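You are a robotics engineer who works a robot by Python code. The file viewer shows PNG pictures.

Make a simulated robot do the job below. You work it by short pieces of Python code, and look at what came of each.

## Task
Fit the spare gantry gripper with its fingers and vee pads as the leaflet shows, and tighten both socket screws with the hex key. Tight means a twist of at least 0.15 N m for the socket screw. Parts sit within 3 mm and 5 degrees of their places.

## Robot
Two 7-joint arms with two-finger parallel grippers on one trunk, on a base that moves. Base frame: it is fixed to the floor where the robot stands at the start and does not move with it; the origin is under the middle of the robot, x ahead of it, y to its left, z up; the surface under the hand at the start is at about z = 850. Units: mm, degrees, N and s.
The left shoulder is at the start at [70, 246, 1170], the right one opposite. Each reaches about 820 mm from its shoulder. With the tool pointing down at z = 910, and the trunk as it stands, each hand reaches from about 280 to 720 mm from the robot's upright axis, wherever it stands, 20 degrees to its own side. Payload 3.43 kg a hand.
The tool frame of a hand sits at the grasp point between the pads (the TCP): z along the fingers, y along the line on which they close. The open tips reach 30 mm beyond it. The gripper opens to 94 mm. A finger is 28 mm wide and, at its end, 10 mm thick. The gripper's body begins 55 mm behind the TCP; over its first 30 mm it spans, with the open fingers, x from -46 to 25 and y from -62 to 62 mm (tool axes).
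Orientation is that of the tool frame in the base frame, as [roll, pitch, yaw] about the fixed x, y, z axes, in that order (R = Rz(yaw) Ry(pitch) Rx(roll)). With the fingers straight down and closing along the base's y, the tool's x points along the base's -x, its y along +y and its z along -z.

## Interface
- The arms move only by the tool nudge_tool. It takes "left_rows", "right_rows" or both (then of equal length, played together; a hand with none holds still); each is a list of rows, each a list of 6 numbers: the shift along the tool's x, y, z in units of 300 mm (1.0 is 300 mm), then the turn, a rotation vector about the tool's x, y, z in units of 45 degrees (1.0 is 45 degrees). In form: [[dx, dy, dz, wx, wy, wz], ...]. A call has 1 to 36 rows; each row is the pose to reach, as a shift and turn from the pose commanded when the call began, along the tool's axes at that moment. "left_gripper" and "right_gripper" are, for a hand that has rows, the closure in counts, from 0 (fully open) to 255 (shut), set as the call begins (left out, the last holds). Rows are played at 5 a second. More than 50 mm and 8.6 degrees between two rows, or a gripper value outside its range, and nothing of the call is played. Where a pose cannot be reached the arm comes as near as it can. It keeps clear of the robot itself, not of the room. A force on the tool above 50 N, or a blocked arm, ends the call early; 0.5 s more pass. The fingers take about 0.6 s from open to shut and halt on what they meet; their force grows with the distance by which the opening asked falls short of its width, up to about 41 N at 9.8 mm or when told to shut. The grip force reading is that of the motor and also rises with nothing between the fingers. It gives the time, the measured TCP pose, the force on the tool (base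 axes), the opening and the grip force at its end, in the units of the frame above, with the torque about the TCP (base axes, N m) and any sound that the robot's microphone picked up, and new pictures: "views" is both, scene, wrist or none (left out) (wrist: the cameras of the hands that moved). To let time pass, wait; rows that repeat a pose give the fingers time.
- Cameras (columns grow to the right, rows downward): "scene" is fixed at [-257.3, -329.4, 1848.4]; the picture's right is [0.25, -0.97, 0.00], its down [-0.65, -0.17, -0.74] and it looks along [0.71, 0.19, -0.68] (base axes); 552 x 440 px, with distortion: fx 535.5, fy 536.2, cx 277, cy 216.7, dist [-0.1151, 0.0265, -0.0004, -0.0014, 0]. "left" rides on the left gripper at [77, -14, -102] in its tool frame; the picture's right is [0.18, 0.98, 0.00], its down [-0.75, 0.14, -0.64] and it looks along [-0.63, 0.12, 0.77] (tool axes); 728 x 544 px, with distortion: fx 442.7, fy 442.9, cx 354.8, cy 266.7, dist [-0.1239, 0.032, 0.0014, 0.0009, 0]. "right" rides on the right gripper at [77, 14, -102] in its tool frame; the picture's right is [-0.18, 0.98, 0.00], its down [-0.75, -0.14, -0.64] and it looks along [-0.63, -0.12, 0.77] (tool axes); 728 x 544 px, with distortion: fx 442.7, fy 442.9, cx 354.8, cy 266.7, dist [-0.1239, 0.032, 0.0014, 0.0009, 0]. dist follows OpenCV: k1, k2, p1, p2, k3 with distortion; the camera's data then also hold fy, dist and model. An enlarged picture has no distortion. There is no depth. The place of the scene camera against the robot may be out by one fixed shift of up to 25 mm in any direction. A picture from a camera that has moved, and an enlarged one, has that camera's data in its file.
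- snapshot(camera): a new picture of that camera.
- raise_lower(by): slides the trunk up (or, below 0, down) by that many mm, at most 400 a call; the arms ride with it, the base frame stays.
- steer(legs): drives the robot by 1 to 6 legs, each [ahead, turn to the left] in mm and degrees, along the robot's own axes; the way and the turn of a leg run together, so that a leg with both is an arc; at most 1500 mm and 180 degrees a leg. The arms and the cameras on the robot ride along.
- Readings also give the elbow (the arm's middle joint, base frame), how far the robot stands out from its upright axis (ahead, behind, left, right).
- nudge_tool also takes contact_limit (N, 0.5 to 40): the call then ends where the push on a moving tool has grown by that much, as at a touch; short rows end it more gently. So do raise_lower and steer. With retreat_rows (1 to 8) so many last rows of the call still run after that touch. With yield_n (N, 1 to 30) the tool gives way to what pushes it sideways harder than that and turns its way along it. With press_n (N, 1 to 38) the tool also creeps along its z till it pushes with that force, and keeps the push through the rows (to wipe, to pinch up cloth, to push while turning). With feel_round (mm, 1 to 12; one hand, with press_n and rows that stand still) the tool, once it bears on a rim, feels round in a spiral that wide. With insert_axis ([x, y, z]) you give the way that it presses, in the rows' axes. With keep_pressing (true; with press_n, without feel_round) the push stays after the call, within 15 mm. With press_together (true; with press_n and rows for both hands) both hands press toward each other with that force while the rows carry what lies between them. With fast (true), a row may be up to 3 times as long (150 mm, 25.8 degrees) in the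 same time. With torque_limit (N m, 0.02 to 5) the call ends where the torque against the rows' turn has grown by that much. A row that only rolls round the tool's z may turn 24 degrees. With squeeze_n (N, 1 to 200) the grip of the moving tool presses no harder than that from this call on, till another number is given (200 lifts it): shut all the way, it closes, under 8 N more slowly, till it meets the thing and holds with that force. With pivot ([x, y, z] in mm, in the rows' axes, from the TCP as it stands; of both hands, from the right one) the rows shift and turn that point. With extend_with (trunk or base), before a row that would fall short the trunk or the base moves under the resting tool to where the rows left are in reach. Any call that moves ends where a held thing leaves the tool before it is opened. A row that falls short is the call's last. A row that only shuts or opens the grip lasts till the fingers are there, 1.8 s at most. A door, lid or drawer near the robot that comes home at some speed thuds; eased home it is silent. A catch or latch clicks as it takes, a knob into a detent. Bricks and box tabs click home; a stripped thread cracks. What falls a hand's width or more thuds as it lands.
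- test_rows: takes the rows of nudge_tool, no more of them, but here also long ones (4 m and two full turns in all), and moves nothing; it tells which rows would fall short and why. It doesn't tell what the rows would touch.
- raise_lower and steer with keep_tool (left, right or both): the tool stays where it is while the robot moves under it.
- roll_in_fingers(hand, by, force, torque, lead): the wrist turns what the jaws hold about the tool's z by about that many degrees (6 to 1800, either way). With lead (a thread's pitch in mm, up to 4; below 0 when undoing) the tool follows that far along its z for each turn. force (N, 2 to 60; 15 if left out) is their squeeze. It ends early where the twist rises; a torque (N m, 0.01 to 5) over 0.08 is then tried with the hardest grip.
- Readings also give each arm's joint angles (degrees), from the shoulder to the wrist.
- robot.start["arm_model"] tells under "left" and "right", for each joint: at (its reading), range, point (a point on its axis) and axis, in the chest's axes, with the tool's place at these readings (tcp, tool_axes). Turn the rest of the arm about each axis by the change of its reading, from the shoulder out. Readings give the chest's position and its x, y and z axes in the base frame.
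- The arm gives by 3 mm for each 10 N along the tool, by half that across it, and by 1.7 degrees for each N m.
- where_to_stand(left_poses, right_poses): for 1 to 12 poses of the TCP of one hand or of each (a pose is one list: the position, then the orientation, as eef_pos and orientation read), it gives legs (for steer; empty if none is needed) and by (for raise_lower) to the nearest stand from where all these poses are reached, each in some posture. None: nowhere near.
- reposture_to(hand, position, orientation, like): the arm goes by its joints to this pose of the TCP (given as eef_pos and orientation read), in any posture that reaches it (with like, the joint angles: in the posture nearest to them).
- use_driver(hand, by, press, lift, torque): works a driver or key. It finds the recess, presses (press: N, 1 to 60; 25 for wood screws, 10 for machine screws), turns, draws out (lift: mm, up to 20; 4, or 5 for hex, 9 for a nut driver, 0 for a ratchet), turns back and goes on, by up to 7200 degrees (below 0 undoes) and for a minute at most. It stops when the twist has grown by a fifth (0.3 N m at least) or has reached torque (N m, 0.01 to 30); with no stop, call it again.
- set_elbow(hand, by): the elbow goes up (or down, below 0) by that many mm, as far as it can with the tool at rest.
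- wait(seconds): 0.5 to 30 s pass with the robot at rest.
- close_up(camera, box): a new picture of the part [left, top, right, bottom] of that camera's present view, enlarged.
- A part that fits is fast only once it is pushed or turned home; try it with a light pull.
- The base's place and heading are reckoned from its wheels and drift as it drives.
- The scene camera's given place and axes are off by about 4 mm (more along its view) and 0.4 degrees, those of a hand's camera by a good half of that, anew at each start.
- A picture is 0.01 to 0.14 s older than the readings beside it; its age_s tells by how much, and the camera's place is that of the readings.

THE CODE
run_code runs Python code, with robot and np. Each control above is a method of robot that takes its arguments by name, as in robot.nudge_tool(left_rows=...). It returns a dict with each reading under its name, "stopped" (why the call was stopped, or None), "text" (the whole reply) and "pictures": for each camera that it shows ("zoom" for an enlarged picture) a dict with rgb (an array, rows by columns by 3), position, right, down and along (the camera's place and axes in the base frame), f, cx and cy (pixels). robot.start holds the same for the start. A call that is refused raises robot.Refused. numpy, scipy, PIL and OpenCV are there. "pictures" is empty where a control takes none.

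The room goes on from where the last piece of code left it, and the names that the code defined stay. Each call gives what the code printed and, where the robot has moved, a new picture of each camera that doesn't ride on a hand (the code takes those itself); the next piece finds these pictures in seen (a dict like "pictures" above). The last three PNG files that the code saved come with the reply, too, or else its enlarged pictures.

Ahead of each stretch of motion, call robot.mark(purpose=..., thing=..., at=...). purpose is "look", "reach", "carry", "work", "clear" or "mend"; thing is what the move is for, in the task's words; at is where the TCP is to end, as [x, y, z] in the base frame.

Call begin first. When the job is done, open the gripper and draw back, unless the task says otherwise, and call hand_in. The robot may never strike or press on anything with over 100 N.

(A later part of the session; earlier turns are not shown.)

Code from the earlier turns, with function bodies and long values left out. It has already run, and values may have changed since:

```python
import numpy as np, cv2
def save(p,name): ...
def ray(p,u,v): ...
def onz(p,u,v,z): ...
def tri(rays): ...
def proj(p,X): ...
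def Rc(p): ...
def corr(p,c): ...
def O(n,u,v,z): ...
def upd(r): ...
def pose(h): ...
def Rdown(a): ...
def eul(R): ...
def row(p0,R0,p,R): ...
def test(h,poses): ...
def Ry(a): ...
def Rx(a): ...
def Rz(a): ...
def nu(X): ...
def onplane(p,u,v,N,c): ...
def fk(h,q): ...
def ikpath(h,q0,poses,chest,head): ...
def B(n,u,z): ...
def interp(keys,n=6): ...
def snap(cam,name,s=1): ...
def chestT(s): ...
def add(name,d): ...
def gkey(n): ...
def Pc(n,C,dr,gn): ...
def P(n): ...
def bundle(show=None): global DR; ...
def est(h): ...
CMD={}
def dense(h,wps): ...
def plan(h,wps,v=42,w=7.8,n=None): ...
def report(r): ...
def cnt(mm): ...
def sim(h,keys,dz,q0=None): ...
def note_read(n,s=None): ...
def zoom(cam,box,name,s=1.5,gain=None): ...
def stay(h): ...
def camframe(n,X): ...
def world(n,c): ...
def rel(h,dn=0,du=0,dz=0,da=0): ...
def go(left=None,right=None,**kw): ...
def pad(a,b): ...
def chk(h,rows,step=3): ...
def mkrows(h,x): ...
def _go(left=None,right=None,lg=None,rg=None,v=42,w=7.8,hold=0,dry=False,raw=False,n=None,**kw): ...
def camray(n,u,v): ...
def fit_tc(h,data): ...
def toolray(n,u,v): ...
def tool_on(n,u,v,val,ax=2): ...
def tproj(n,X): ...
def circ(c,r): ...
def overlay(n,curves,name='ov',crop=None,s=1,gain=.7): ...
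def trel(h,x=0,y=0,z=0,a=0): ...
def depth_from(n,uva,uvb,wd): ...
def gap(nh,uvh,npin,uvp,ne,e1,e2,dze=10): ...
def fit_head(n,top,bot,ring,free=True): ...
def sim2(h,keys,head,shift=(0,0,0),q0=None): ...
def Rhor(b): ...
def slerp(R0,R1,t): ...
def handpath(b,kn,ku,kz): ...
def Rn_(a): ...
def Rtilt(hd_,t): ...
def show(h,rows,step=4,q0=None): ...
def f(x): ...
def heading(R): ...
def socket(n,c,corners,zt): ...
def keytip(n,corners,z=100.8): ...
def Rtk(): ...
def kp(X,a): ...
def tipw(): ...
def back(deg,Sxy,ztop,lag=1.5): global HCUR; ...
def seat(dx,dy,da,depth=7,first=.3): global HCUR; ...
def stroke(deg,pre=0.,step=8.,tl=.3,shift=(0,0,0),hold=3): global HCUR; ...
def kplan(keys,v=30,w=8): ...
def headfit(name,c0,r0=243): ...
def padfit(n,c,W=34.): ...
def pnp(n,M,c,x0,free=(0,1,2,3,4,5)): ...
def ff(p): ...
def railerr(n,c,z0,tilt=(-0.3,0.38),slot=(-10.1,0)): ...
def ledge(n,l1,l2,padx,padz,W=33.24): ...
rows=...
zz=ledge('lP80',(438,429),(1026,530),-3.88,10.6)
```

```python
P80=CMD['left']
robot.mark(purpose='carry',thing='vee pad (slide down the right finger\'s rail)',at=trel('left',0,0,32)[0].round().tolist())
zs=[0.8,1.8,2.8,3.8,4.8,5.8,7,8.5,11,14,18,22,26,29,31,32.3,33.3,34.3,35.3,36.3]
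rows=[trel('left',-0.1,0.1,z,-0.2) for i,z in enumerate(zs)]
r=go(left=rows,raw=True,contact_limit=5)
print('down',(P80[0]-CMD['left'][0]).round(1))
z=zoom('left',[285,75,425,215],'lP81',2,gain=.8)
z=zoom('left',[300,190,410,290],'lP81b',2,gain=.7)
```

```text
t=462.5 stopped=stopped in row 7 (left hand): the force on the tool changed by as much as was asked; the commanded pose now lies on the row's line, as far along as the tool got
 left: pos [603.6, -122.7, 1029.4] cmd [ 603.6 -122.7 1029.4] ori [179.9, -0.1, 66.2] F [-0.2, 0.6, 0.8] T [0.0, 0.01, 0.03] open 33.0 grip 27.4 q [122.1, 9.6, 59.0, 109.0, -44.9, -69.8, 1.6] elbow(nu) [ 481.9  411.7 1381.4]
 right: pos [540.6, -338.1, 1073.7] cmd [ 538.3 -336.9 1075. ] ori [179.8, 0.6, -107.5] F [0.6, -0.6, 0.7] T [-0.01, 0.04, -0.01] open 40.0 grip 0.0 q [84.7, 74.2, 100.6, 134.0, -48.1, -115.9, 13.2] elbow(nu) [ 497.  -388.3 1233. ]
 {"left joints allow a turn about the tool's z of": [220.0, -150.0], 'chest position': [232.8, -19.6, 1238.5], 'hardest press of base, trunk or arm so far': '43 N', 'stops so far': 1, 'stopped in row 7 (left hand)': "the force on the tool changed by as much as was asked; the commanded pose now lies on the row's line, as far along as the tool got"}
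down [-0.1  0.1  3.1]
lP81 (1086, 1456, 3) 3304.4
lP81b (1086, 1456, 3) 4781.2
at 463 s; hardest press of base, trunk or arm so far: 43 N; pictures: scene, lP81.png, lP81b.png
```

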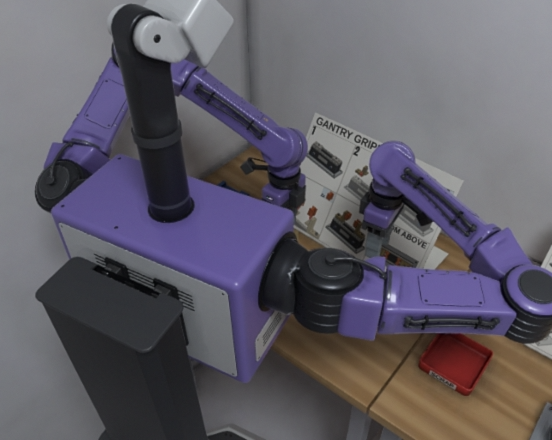

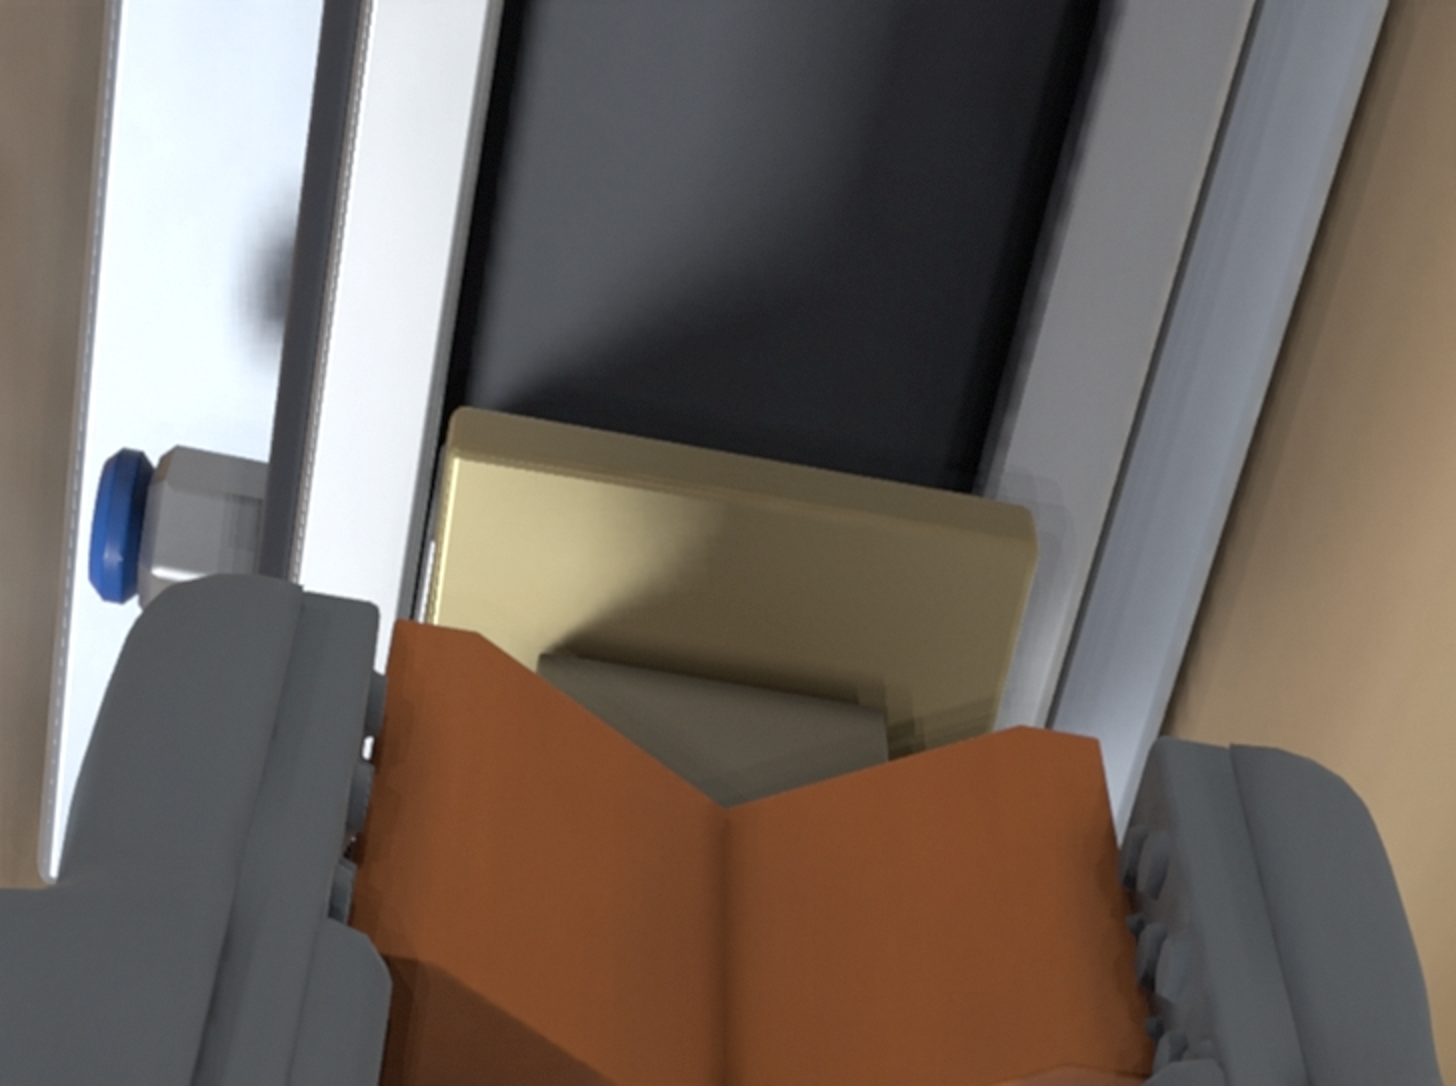

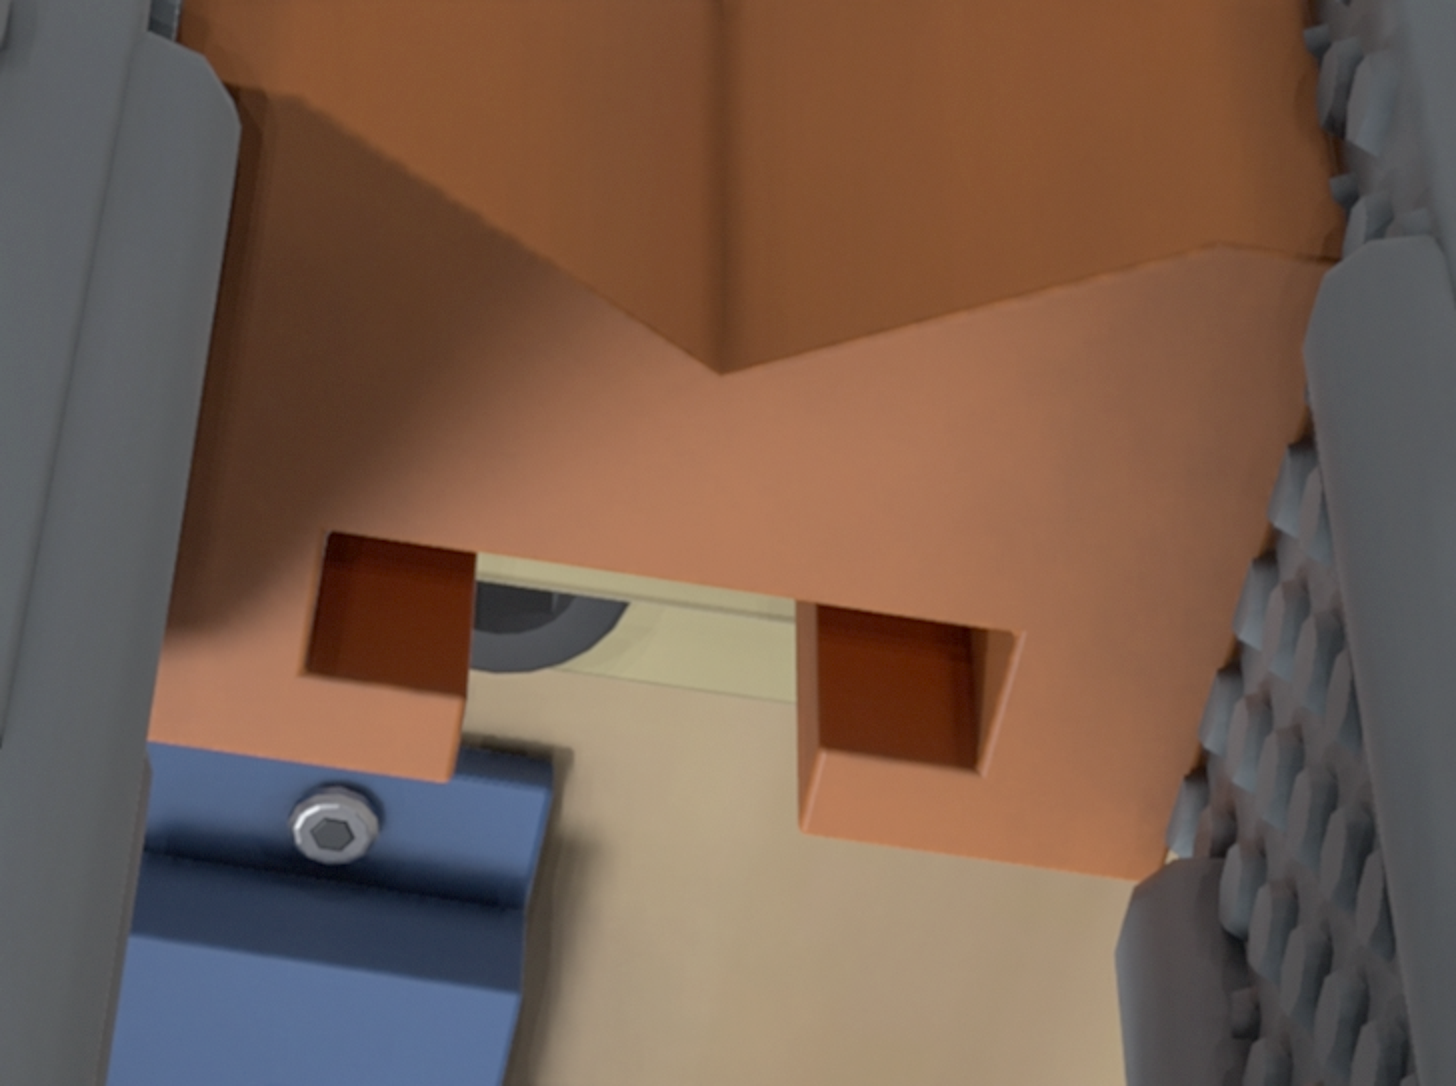

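```python
zz=ledge('lP81',(444,449),(1039,553),-3.88,10.6); print(tool_on('lP81',540,653,zz),tool_on('lP81',886,711,zz))
for zz in (68.5,69.5,70.6): print(zz,(tool_on('lP81',540,653,zz)+tool_on('lP81',886,711,zz))/2)
# first pad, seated: rail against the slot
for dz in (1,1.5,2): print(dz,[tool_on('lP74b',*uv,9.6+dz)[:2].round(2).tolist() for uv in [(396,688),(912,766),(533,828),(724,856)]])
print([tool_on('lP74b',*uv,9.6)[:2].round(2).tolist() for uv in [(322,570),(1014,672),(300,713),(978,807),(445,819),(799,871),(740,868)]])
for dz in (1,1.5,2): print(dz,[tool_on('lP76',*uv,46.6+dz)[:2].round(2).tolist() for uv in [(522,586),(790,628),(514,646),(779,687)]])
print([tool_on('lP76',*uv,46.6)[:2].round(2).tolist() for uv in [(478,574),(831,632),(467,653),(812,708),(352,685),(903,773),(640,745)]])
```

```text
lP81 ledge z 69.5 gap to top -1.1 front [4.19 0.34] dx 0.32 dy 0.34 yaw -0.15
[-6.747 -9.402 69.475] [-6.681 10.639 69.475]
68.5 [-6.239  0.538 68.5  ]
69.5 [-6.727  0.621 69.5  ]
70.6 [-7.263  0.712 70.6  ]
1 [[-12.17, -7.68], [-12.28, 8.4], [-16.88, -2.71], [-16.92, 3.35]]
1.5 [[-12.56, -7.66], [-12.68, 8.5], [-17.3, -2.67], [-17.33, 3.43]]
2 [[-12.96, -7.63], [-13.07, 8.59], [-17.71, -2.62], [-17.74, 3.5]]
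[[-7.39, -10.5], [-7.37, 10.48], [-12.87, -10.47], [-12.72, 10.54], [-16.2, -5.54], [-16.26, 5.61], [-16.48, 3.78]]
1 [[-7.48, -8.6], [-7.36, 7.36], [-11.54, -8.49], [-11.42, 7.53]]
1.5 [[-7.76, -8.58], [-7.64, 7.43], [-11.83, -8.47], [-11.72, 7.6]]
2 [[-8.04, -8.57], [-7.92, 7.5], [-12.13, -8.45], [-12.01, 7.67]]
[[-6.61, -11.25], [-6.62, 9.64], [-11.92, -11.18], [-11.9, 9.62], [-15.34, -17.63], [-15.38, 16.01], [-16.34, -0.06]]
at 463 s; hardest press of base, trunk or arm so far: 43 N; pictures: none, as the robot has not moved
```

```python
P81=CMD['left']
zs=[-0.1,0.2,1,2,3,4,5.5,8,11,15,19,23,26,28,29.3,30.3,31.3,32.3,33.3]
rows=[trel('left',-0.75*min(1,(i+1)/2),0.55*min(1,(i+1)/2),z,0) for i,z in enumerate(zs)]
r=go(left=rows,raw=True,contact_limit=6)
print('down',(P81[0]-CMD['left'][0]).round(1))
z=zoom('left',[285,75,425,215],'lP82',2,gain=.8)
z=zoom('left',[300,190,410,290],'lP82b',2,gain=.7)
```

```text
t=464.3 stopped=stopped in row 7 (left hand): the force on the tool changed by as much as was asked; the commanded pose now lies on the row's line, as far along as the tool got
 left: pos [603.8, -122.5, 1028.9] cmd [ 603.8 -122.5 1028.9] ori [179.9, -0.2, 66.2] F [1.2, 1.1, 0.9] T [0.09, -0.04, 0.0] open 33.0 grip 27.2 q [122.1, 9.3, 58.9, 108.7, -44.7, -69.9, 1.5] elbow(nu) [ 479.5  410.9 1382.1]
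 right: pos [540.6, -337.7, 1073.9] cmd [ 538.3 -336.9 1075. ] ori [179.8, 0.6, -107.5] F [0.6, 0.6, 0.1] T [0.01, 0.02, 0.01] open 40.0 grip 0.1 q [84.7, 74.2, 100.6, 134.0, -48.1, -115.9, 13.2] elbow(nu) [ 500.3 -390.4 1235.2]
 {"left joints allow a turn about the tool's z of": [220.0, -150.0], 'chest position': [232.9, -19.1, 1238.5], 'hardest press of base, trunk or arm so far': '43 N', 'stops so far': 1, 'stopped in row 7 (left hand)': "the force on the tool changed by as much as was asked; the commanded pose now lies on the row's line, as far along as the tool got"}
down [0. 0. 0.]
lP82 (1086, 1456, 3) 3304.4
lP82b (1086, 1456, 3) 4781.2
at 464 s; hardest press of base, trunk or arm so far: 43 N; pictures: scene, lP82.png, lP82b.png
```

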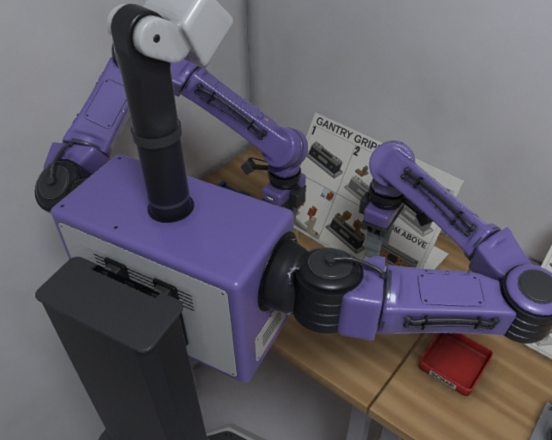

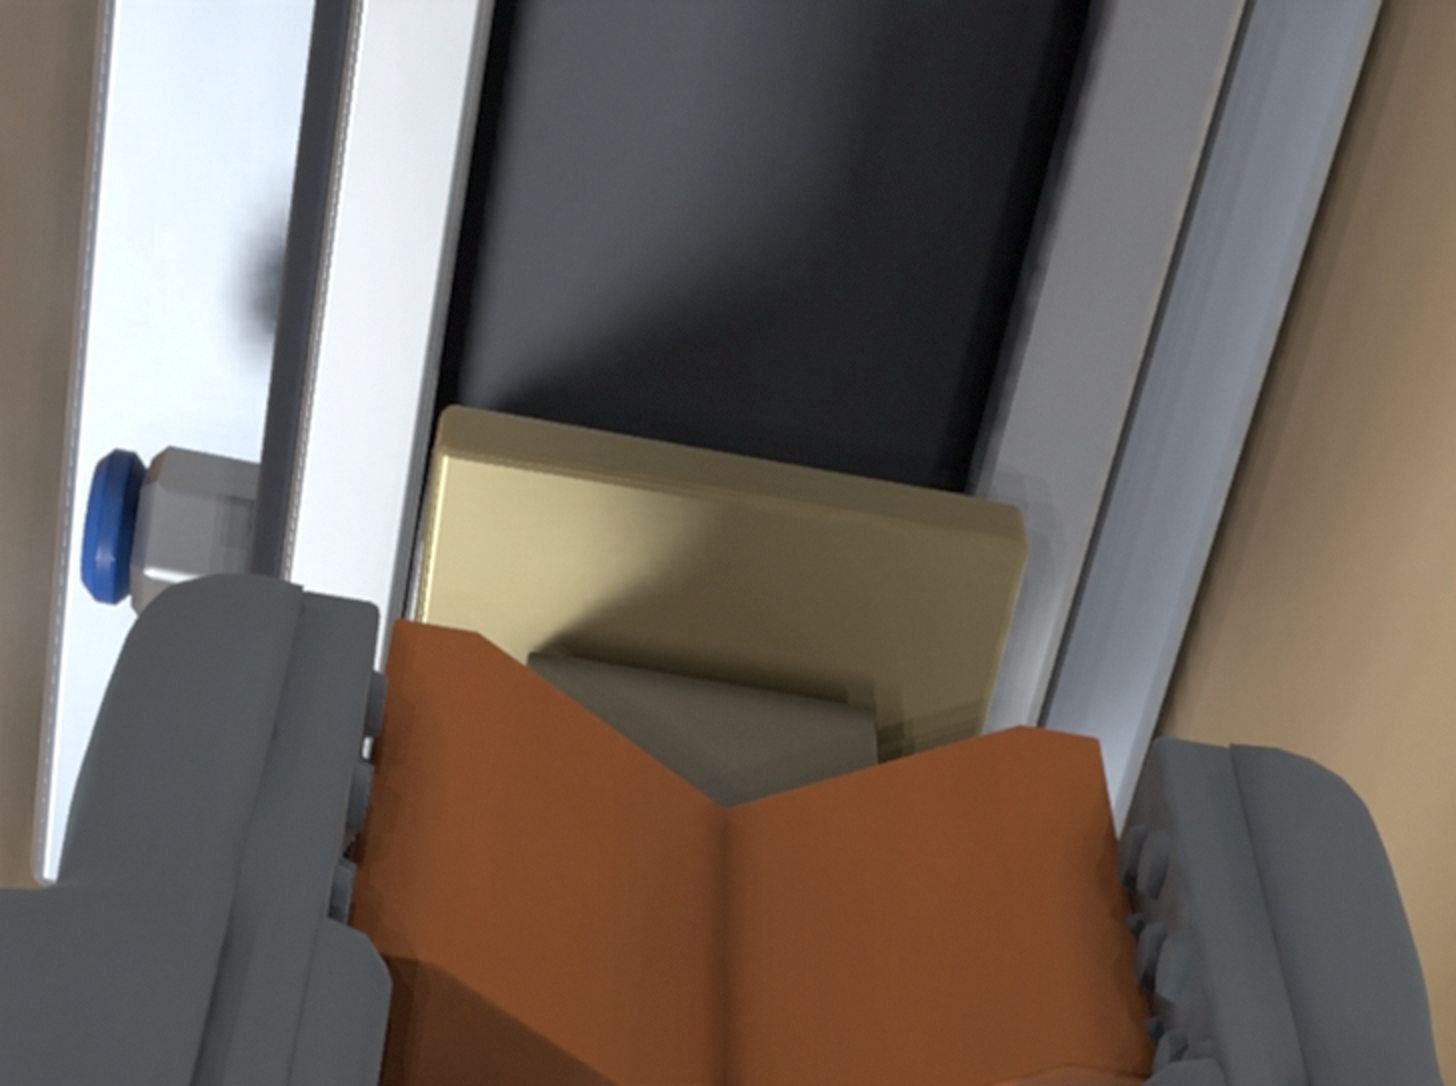

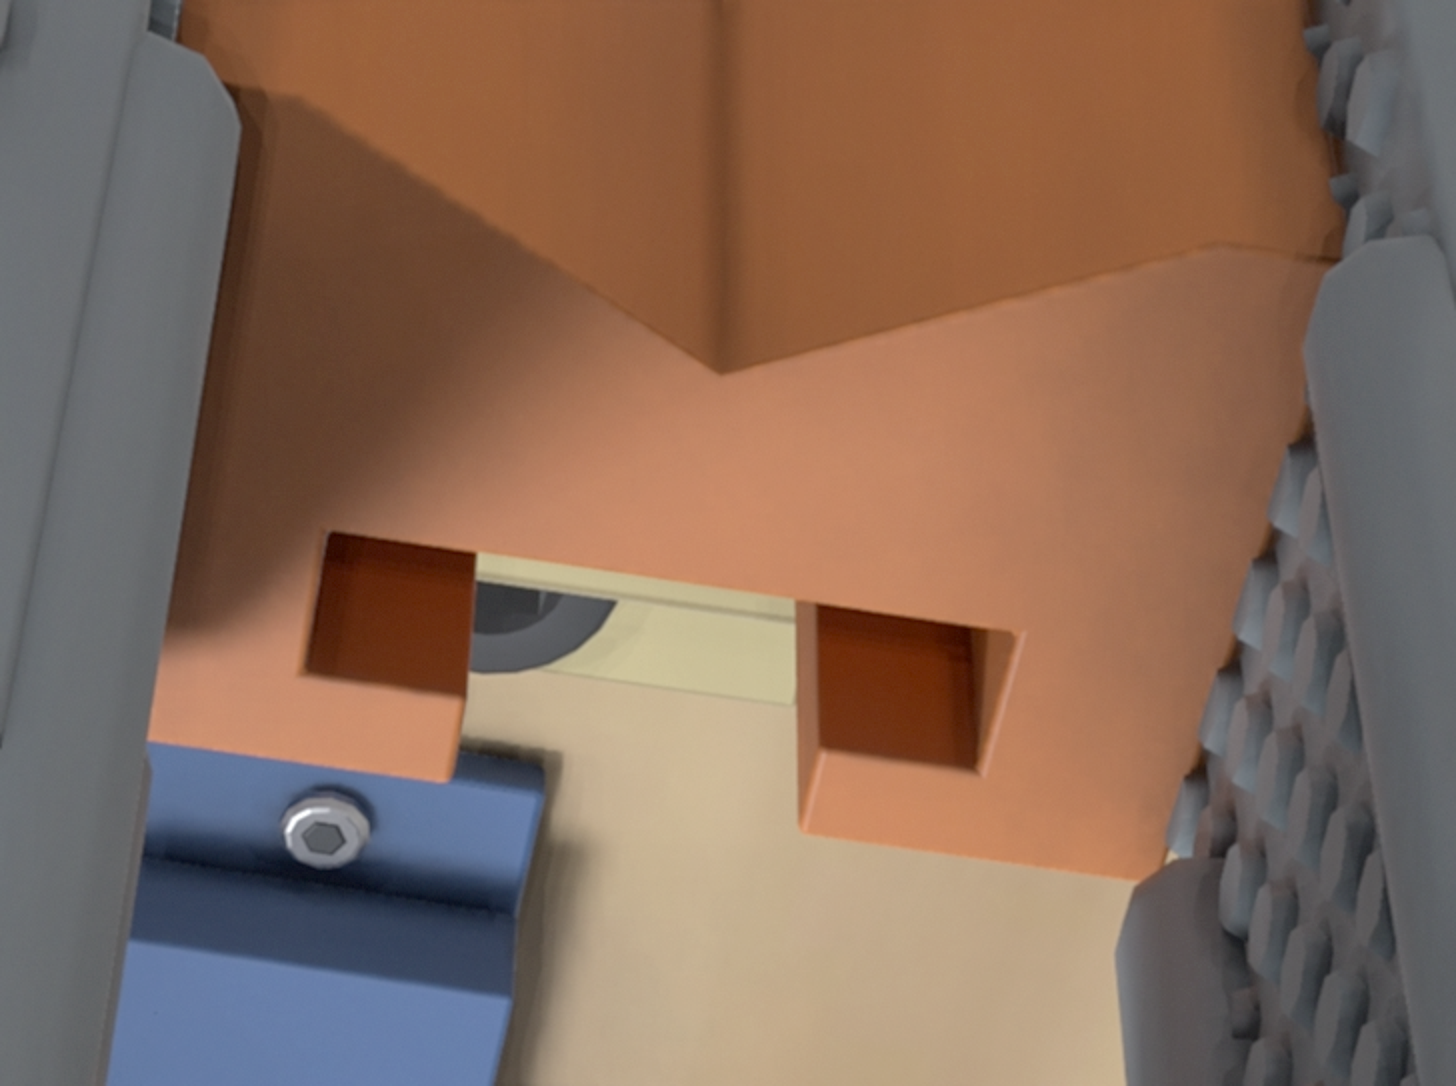

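```python
print('first pad, seated: upright back',tool_on('lP76',600,922,47.0),'front line',tool_on('lP76',640,745,46.6),'pad back',tool_on('lP76',630,731,46.6))
print('before first pad: upright back',tool_on('lP71',650,1003,52),'front',tool_on('lP71',700,756,52),'flange front',tool_on('lP71',750,553,53),'flange back',tool_on('lP71',735,646,53))
for n in ('lP81b','lP82b'): print(n,'upright back',tool_on(n,640,601,39.9),'pad back',tool_on(n,625,807,10.6),'slot front',tool_on(n,640,577,10.6))
zz=ledge('lP82',(434,447),(1028,552),-3.88,10.6); print(tool_on('lP82',529,651,zz),tool_on('lP82',876,710,zz))
```

```text
first pad, seated: upright back [-30.032  -0.285  47.   ] front line [-16.335  -0.061  46.6  ] pad back [-15.471  -0.821  46.6  ]
before first pad: upright back [ 4.79  -2.777 52.   ] front [18.139 -2.614 52.   ] flange front [27.906 -2.002 53.   ] flange back [23.428 -1.866 53.   ]
lP81b upright back [-29.37    2.348  39.9  ] pad back [-15.518  -0.034  10.6  ] slot front [-6.654 -1.088 10.6  ]
lP82b upright back [-29.371   2.353  39.9  ] pad back [-15.517  -0.029  10.6  ] slot front [-6.655 -1.084 10.6  ]
lP82 ledge z 69.8 gap to top -0.8 front [ 4.03 -0.21] dx 0.16 dy -0.21 yaw -0.03
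[ -6.902 -10.02   69.799] [-6.886 10.114 69.799]
at 464 s; hardest press of base, trunk or arm so far: 43 N; pictures: none, as the robot has not moved
```

```python
P82=CMD['left']
zs=[-0.2,-0.1,0.5,1.5,2.5,3.5,5,7.5,11,15,19,23,26,28,29.3,30.3,31.3,32.3,33.3]
rows=[trel('left',1.25*min(1,(i+1)/2),0,z,0) for i,z in enumerate(zs)]
r=go(left=rows,raw=True,contact_limit=6)
print('down',(P82[0]-CMD['left'][0]).round(1))
z=zoom('left',[285,75,425,215],'lP83',2,gain=.8)
z=zoom('left',[300,190,410,290],'lP83b',2,gain=.7)
```

```text
t=468.6 stopped=stopped in row 19 (left hand): the force on the tool changed by as much as was asked; the commanded pose now lies on the row's line, as far along as the tool got
 left: pos [605.0, -124.7, 1001.3] cmd [ 605.  -124.7 1001.3] ori [179.9, -0.1, 66.2] F [-0.5, 0.2, 0.3] T [0.0, 0.02, 0.03] open 33.0 grip 26.8 q [119.6, 7.7, 56.3, 108.2, -48.6, -65.8, 1.3] elbow(nu) [ 489.8  405.4 1368.6]
 right: pos [540.5, -338.0, 1073.8] cmd [ 538.3 -336.9 1075. ] ori [179.8, 0.6, -107.5] F [0.1, -0.6, 0.0] T [0.02, 0.01, 0.03] open 40.0 grip 0.0 q [84.7, 74.2, 100.6, 134.0, -48.1, -115.9, 13.2] elbow(nu) [ 500.3 -390.4 1235.2]
 {"left joints allow a turn about the tool's z of": [200.0, -140.0], 'chest position': [232.7, -19.4, 1238.5], 'hardest press of base, trunk or arm so far': '43 N', 'stops so far': 1, 'stopped in row 19 (left hand)': "the force on the tool changed by as much as was asked; the commanded pose now lies on the row's line, as far along as the tool got"}
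down [-0.5 -1.1 28.1]
lP83 (1086, 1456, 3) 3304.4
lP83b (1086, 1456, 3) 4781.2
at 469 s; hardest press of base, trunk or arm so far: 43 N; pictures: scene, lP83.png, lP83b.png
```

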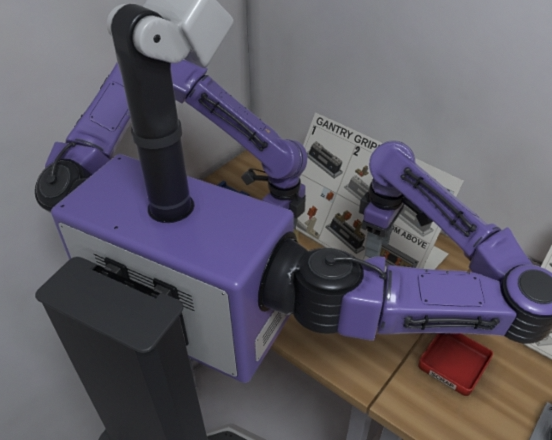

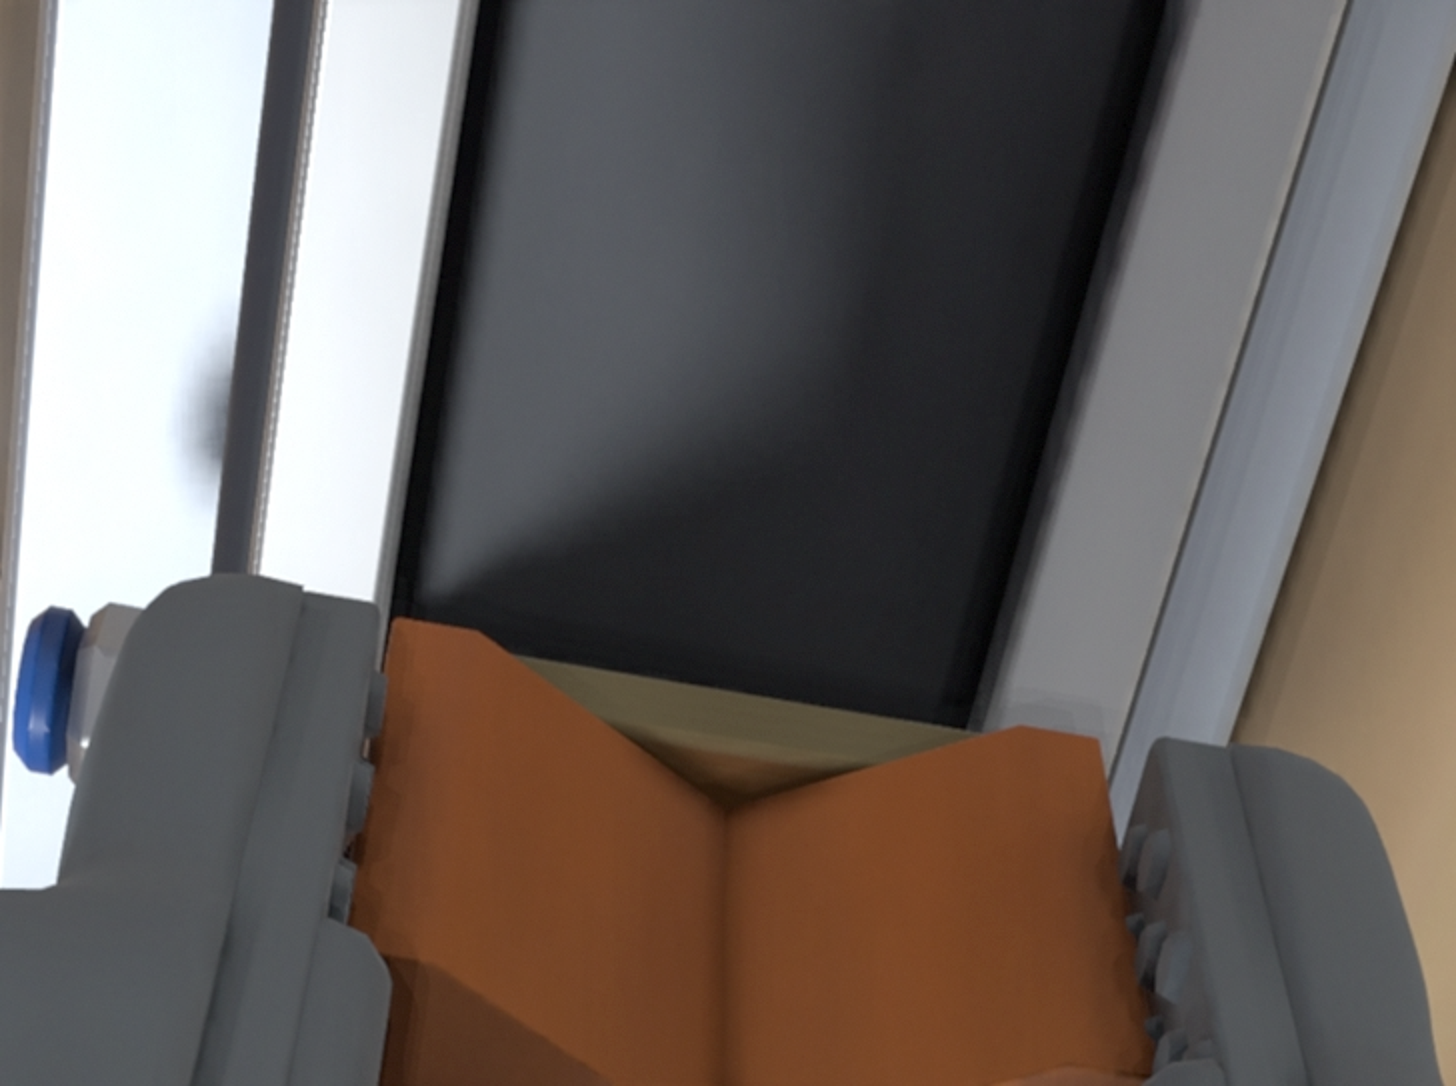

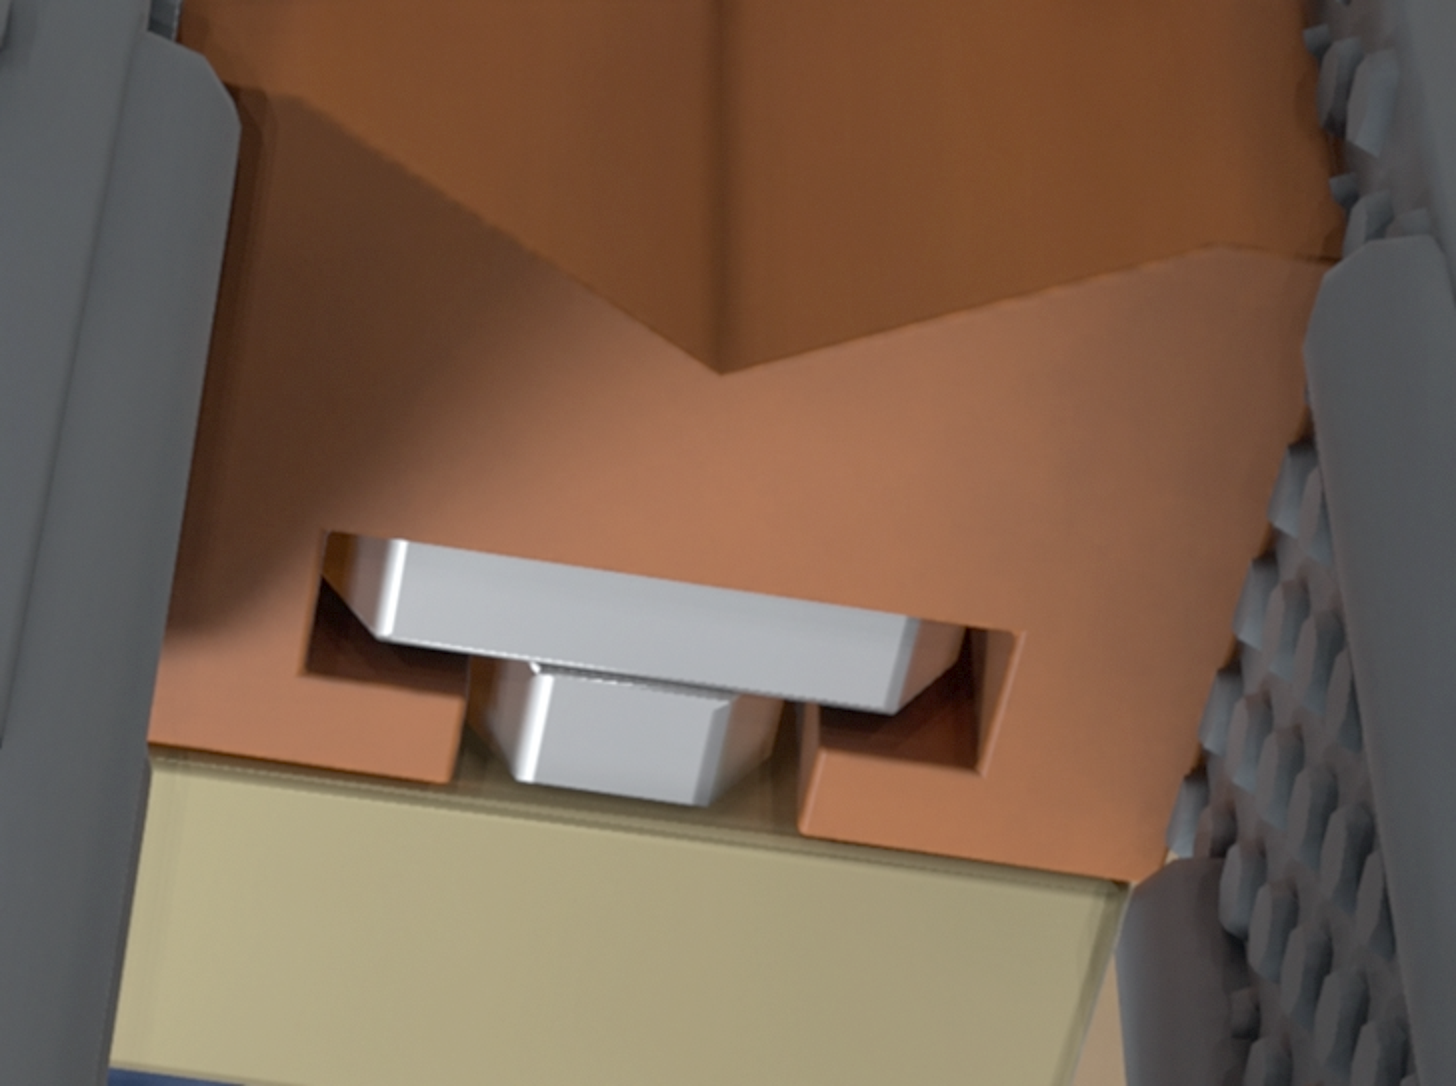

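```python
P83=CMD['left']
robot.mark(purpose='work',thing='vee pad (press home on the right finger)',at=trel('left',0,0,2)[0].round().tolist())
r=go(left=[trel('left',0,0,z,0) for z in (1.3,2.6,3.7,4.3,4.3)],raw=True)
z=zoom('left',[300,190,410,290],'lP84b',1,gain=.7)
up=[P83,P83,(P83[0]+[0,0,8],P83[1]),(P83[0]+[0,0,26],P83[1])]
old=CMD['left']; CMD['left']=up[-1]
END_L=(B(575,215,1160),Rdown(-40))
pl=plan('left',[(P83[0]+[0,0,62],Rz(5)@P83[1]),(B(590,180,1125),Rdown(-80)),END_L],v=36,w=8); CMD['left']=old
rows=up+pl; show('left',rows,3); print(robot.test_rows(left_rows=mkrows('left',rows))['text'])
```

```text
t=469.6 stopped=None
 left: pos [604.9, -124.6, 1001.3] cmd [ 604.9 -121.8  997. ] ori [179.8, 0.0, 66.3] F [0.4, 0.5, 10.8] T [-0.02, 0.1, 0.0] open 33.0 grip 26.7 q [119.6, 7.8, 56.2, 108.3, -48.8, -65.5, 1.2] elbow(nu) [ 489.8  405.4 1368.6]
 right: pos [540.0, -337.9, 1073.8] cmd [ 538.3 -336.9 1075. ] ori [179.8, 0.6, -107.5] F [0.8, 0.6, 0.1] T [0.01, -0.01, 0.03] open 40.0 grip 0.1 q [84.7, 74.2, 100.6, 134.0, -48.2, -115.8, 13.1] elbow(nu) [ 500.3 -390.4 1235.2]
 {"left joints allow a turn about the tool's z of": [200.0, -140.0], 'chest position': [232.6, -19.5, 1239.3], 'hardest press of base, trunk or arm so far': '43 N', 'stops so far': 1}
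lP84b (543, 728, 3) 2390.6
   [ 600.2  143.2 1001.3] [120.   8.  56. 109. -49. -66.   1.] 0.0 elbow [ 487.6  405.1 1368.8] wrist [ 600.2  143.2 1191.3]
   [ 600.2  143.2 1027.3] [122.   9.  58. 109. -45. -69.   1.] 0.0 elbow [ 479.3  410.2 1381.1] wrist [ 600.2  143.2 1217.3]
   [ 598.8  149.2 1088.7] [131.  12.  60. 110. -34. -74.  11.] 0.0 elbow [ 451.2  416.7 1418.1] wrist [ 598.8  149.2 1278.7]
   [ 589.   182.5 1128.1] [141.  17.  56. 114. -25. -74.  27.] 0.0 elbow [ 410.3  433.9 1450.9] wrist [ 589.   182.5 1318.1]
   [ 580.1  203.6 1152.6] [150.  18.  51. 116. -18. -74.  43.] 0.0 elbow [ 375.9  435.4 1474.4] wrist [ 580.1  203.6 1342.6]
   [ 575.  215. 1160.] [155.  18.  47. 118. -14. -73.  53.] 0.0 elbow [ 357.   431.1 1486.3] wrist [ 575.  215. 1350.]
every row is in reach
at 470 s; hardest press of base, trunk or arm so far: 43 N; pictures: scene, lP84b.png
```

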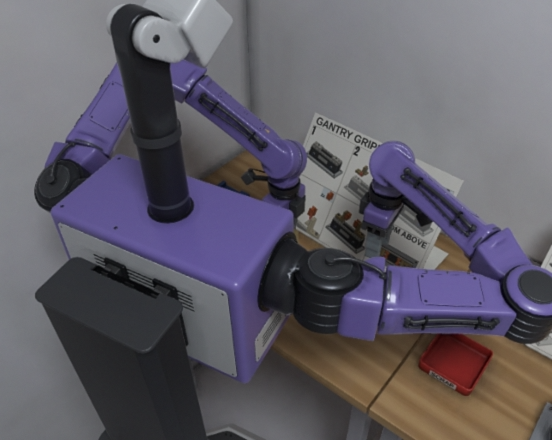

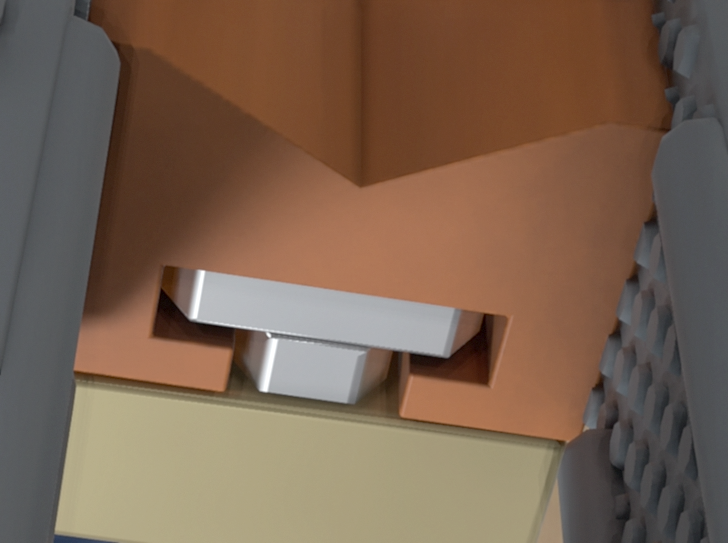

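```python
robot.mark(purpose='clear',thing='vee pad on the right finger',at=END_L[0].round().tolist())
r=go(left=rows,raw=True,lg=0)
snap('left','l85'); snap('right','r85')
```

```text
t=473.1 stopped=None
 left: pos [612.3, -47.0, 1159.1] cmd [ 612.2  -46.  1160. ] ori [-179.9, 0.2, 139.9] F [0.0, -0.8, 0.2] T [0.01, 0.0, 0.02] open 93.7 grip 0.0 q [154.9, 18.1, 47.5, 117.8, -14.9, -72.4, 53.1] elbow(nu) [ 357.4  430.7 1483.4]
 right: pos [540.0, -337.3, 1074.8] cmd [ 538.3 -336.9 1075. ] ori [179.8, 0.6, -107.5] F [0.0, 0.4, -0.4] T [0.01, -0.03, 0.02] open 40.0 grip 0.0 q [84.7, 74.2, 100.6, 134.0, -48.2, -115.8, 13.1] elbow(nu) [ 500.3 -390.4 1235.2]
 {"left joints allow a turn about the tool's z of": [300.0, -140.0], 'chest position': [233.5, -20.5, 1239.2], 'hardest press of base, trunk or arm so far': '43 N', 'stops so far': 1}
at 473 s; hardest press of base, trunk or arm so far: 43 N; pictures: scene, l85.png, r85.png
```

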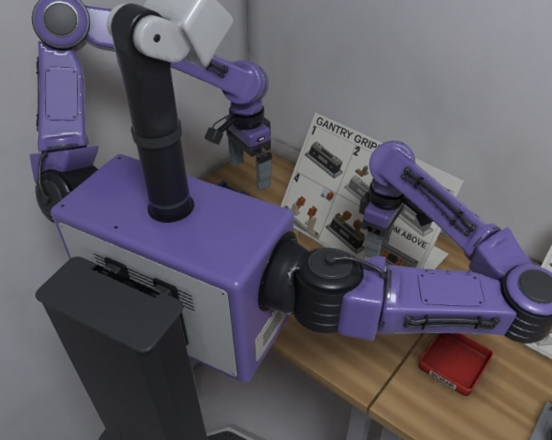

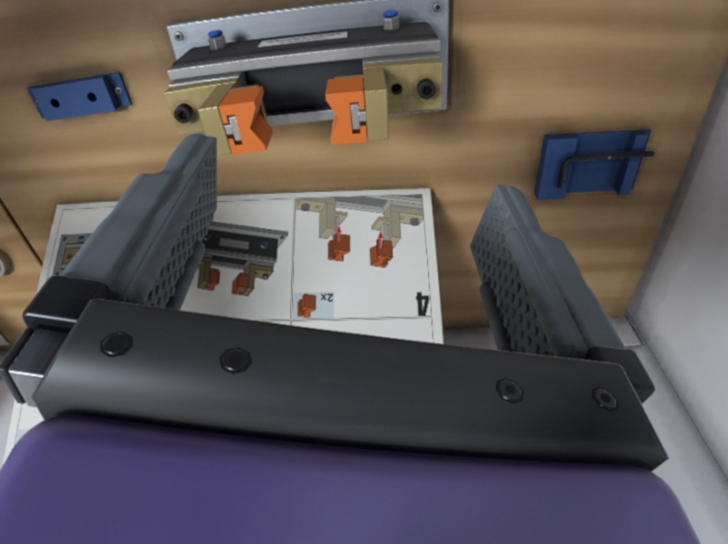

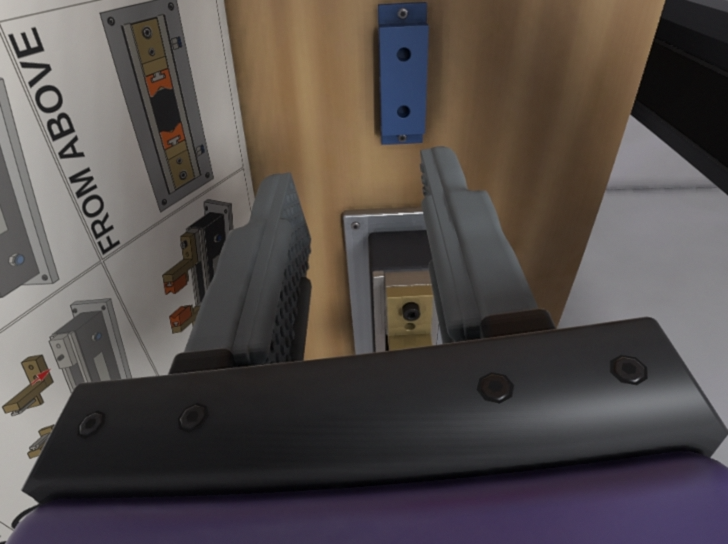

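```python
z=zoom('left',[150,0,460,180],'lEnd',2,gain=.75)
z=zoom('right',[80,0,240,220],'rLeaf',2,gain=.75)
z=zoom('right',[370,270,450,350],'rScrew',1.5,gain=.7)
```

```text
lEnd (1086, 1456, 3) 1943.0
rLeaf (1086, 1456, 3) 1954.0
rScrew (814, 1092, 3) 4463.85
at 473 s; hardest press of base, trunk or arm so far: 43 N; pictures: lEnd.png, rLeaf.png, rScrew.png
```

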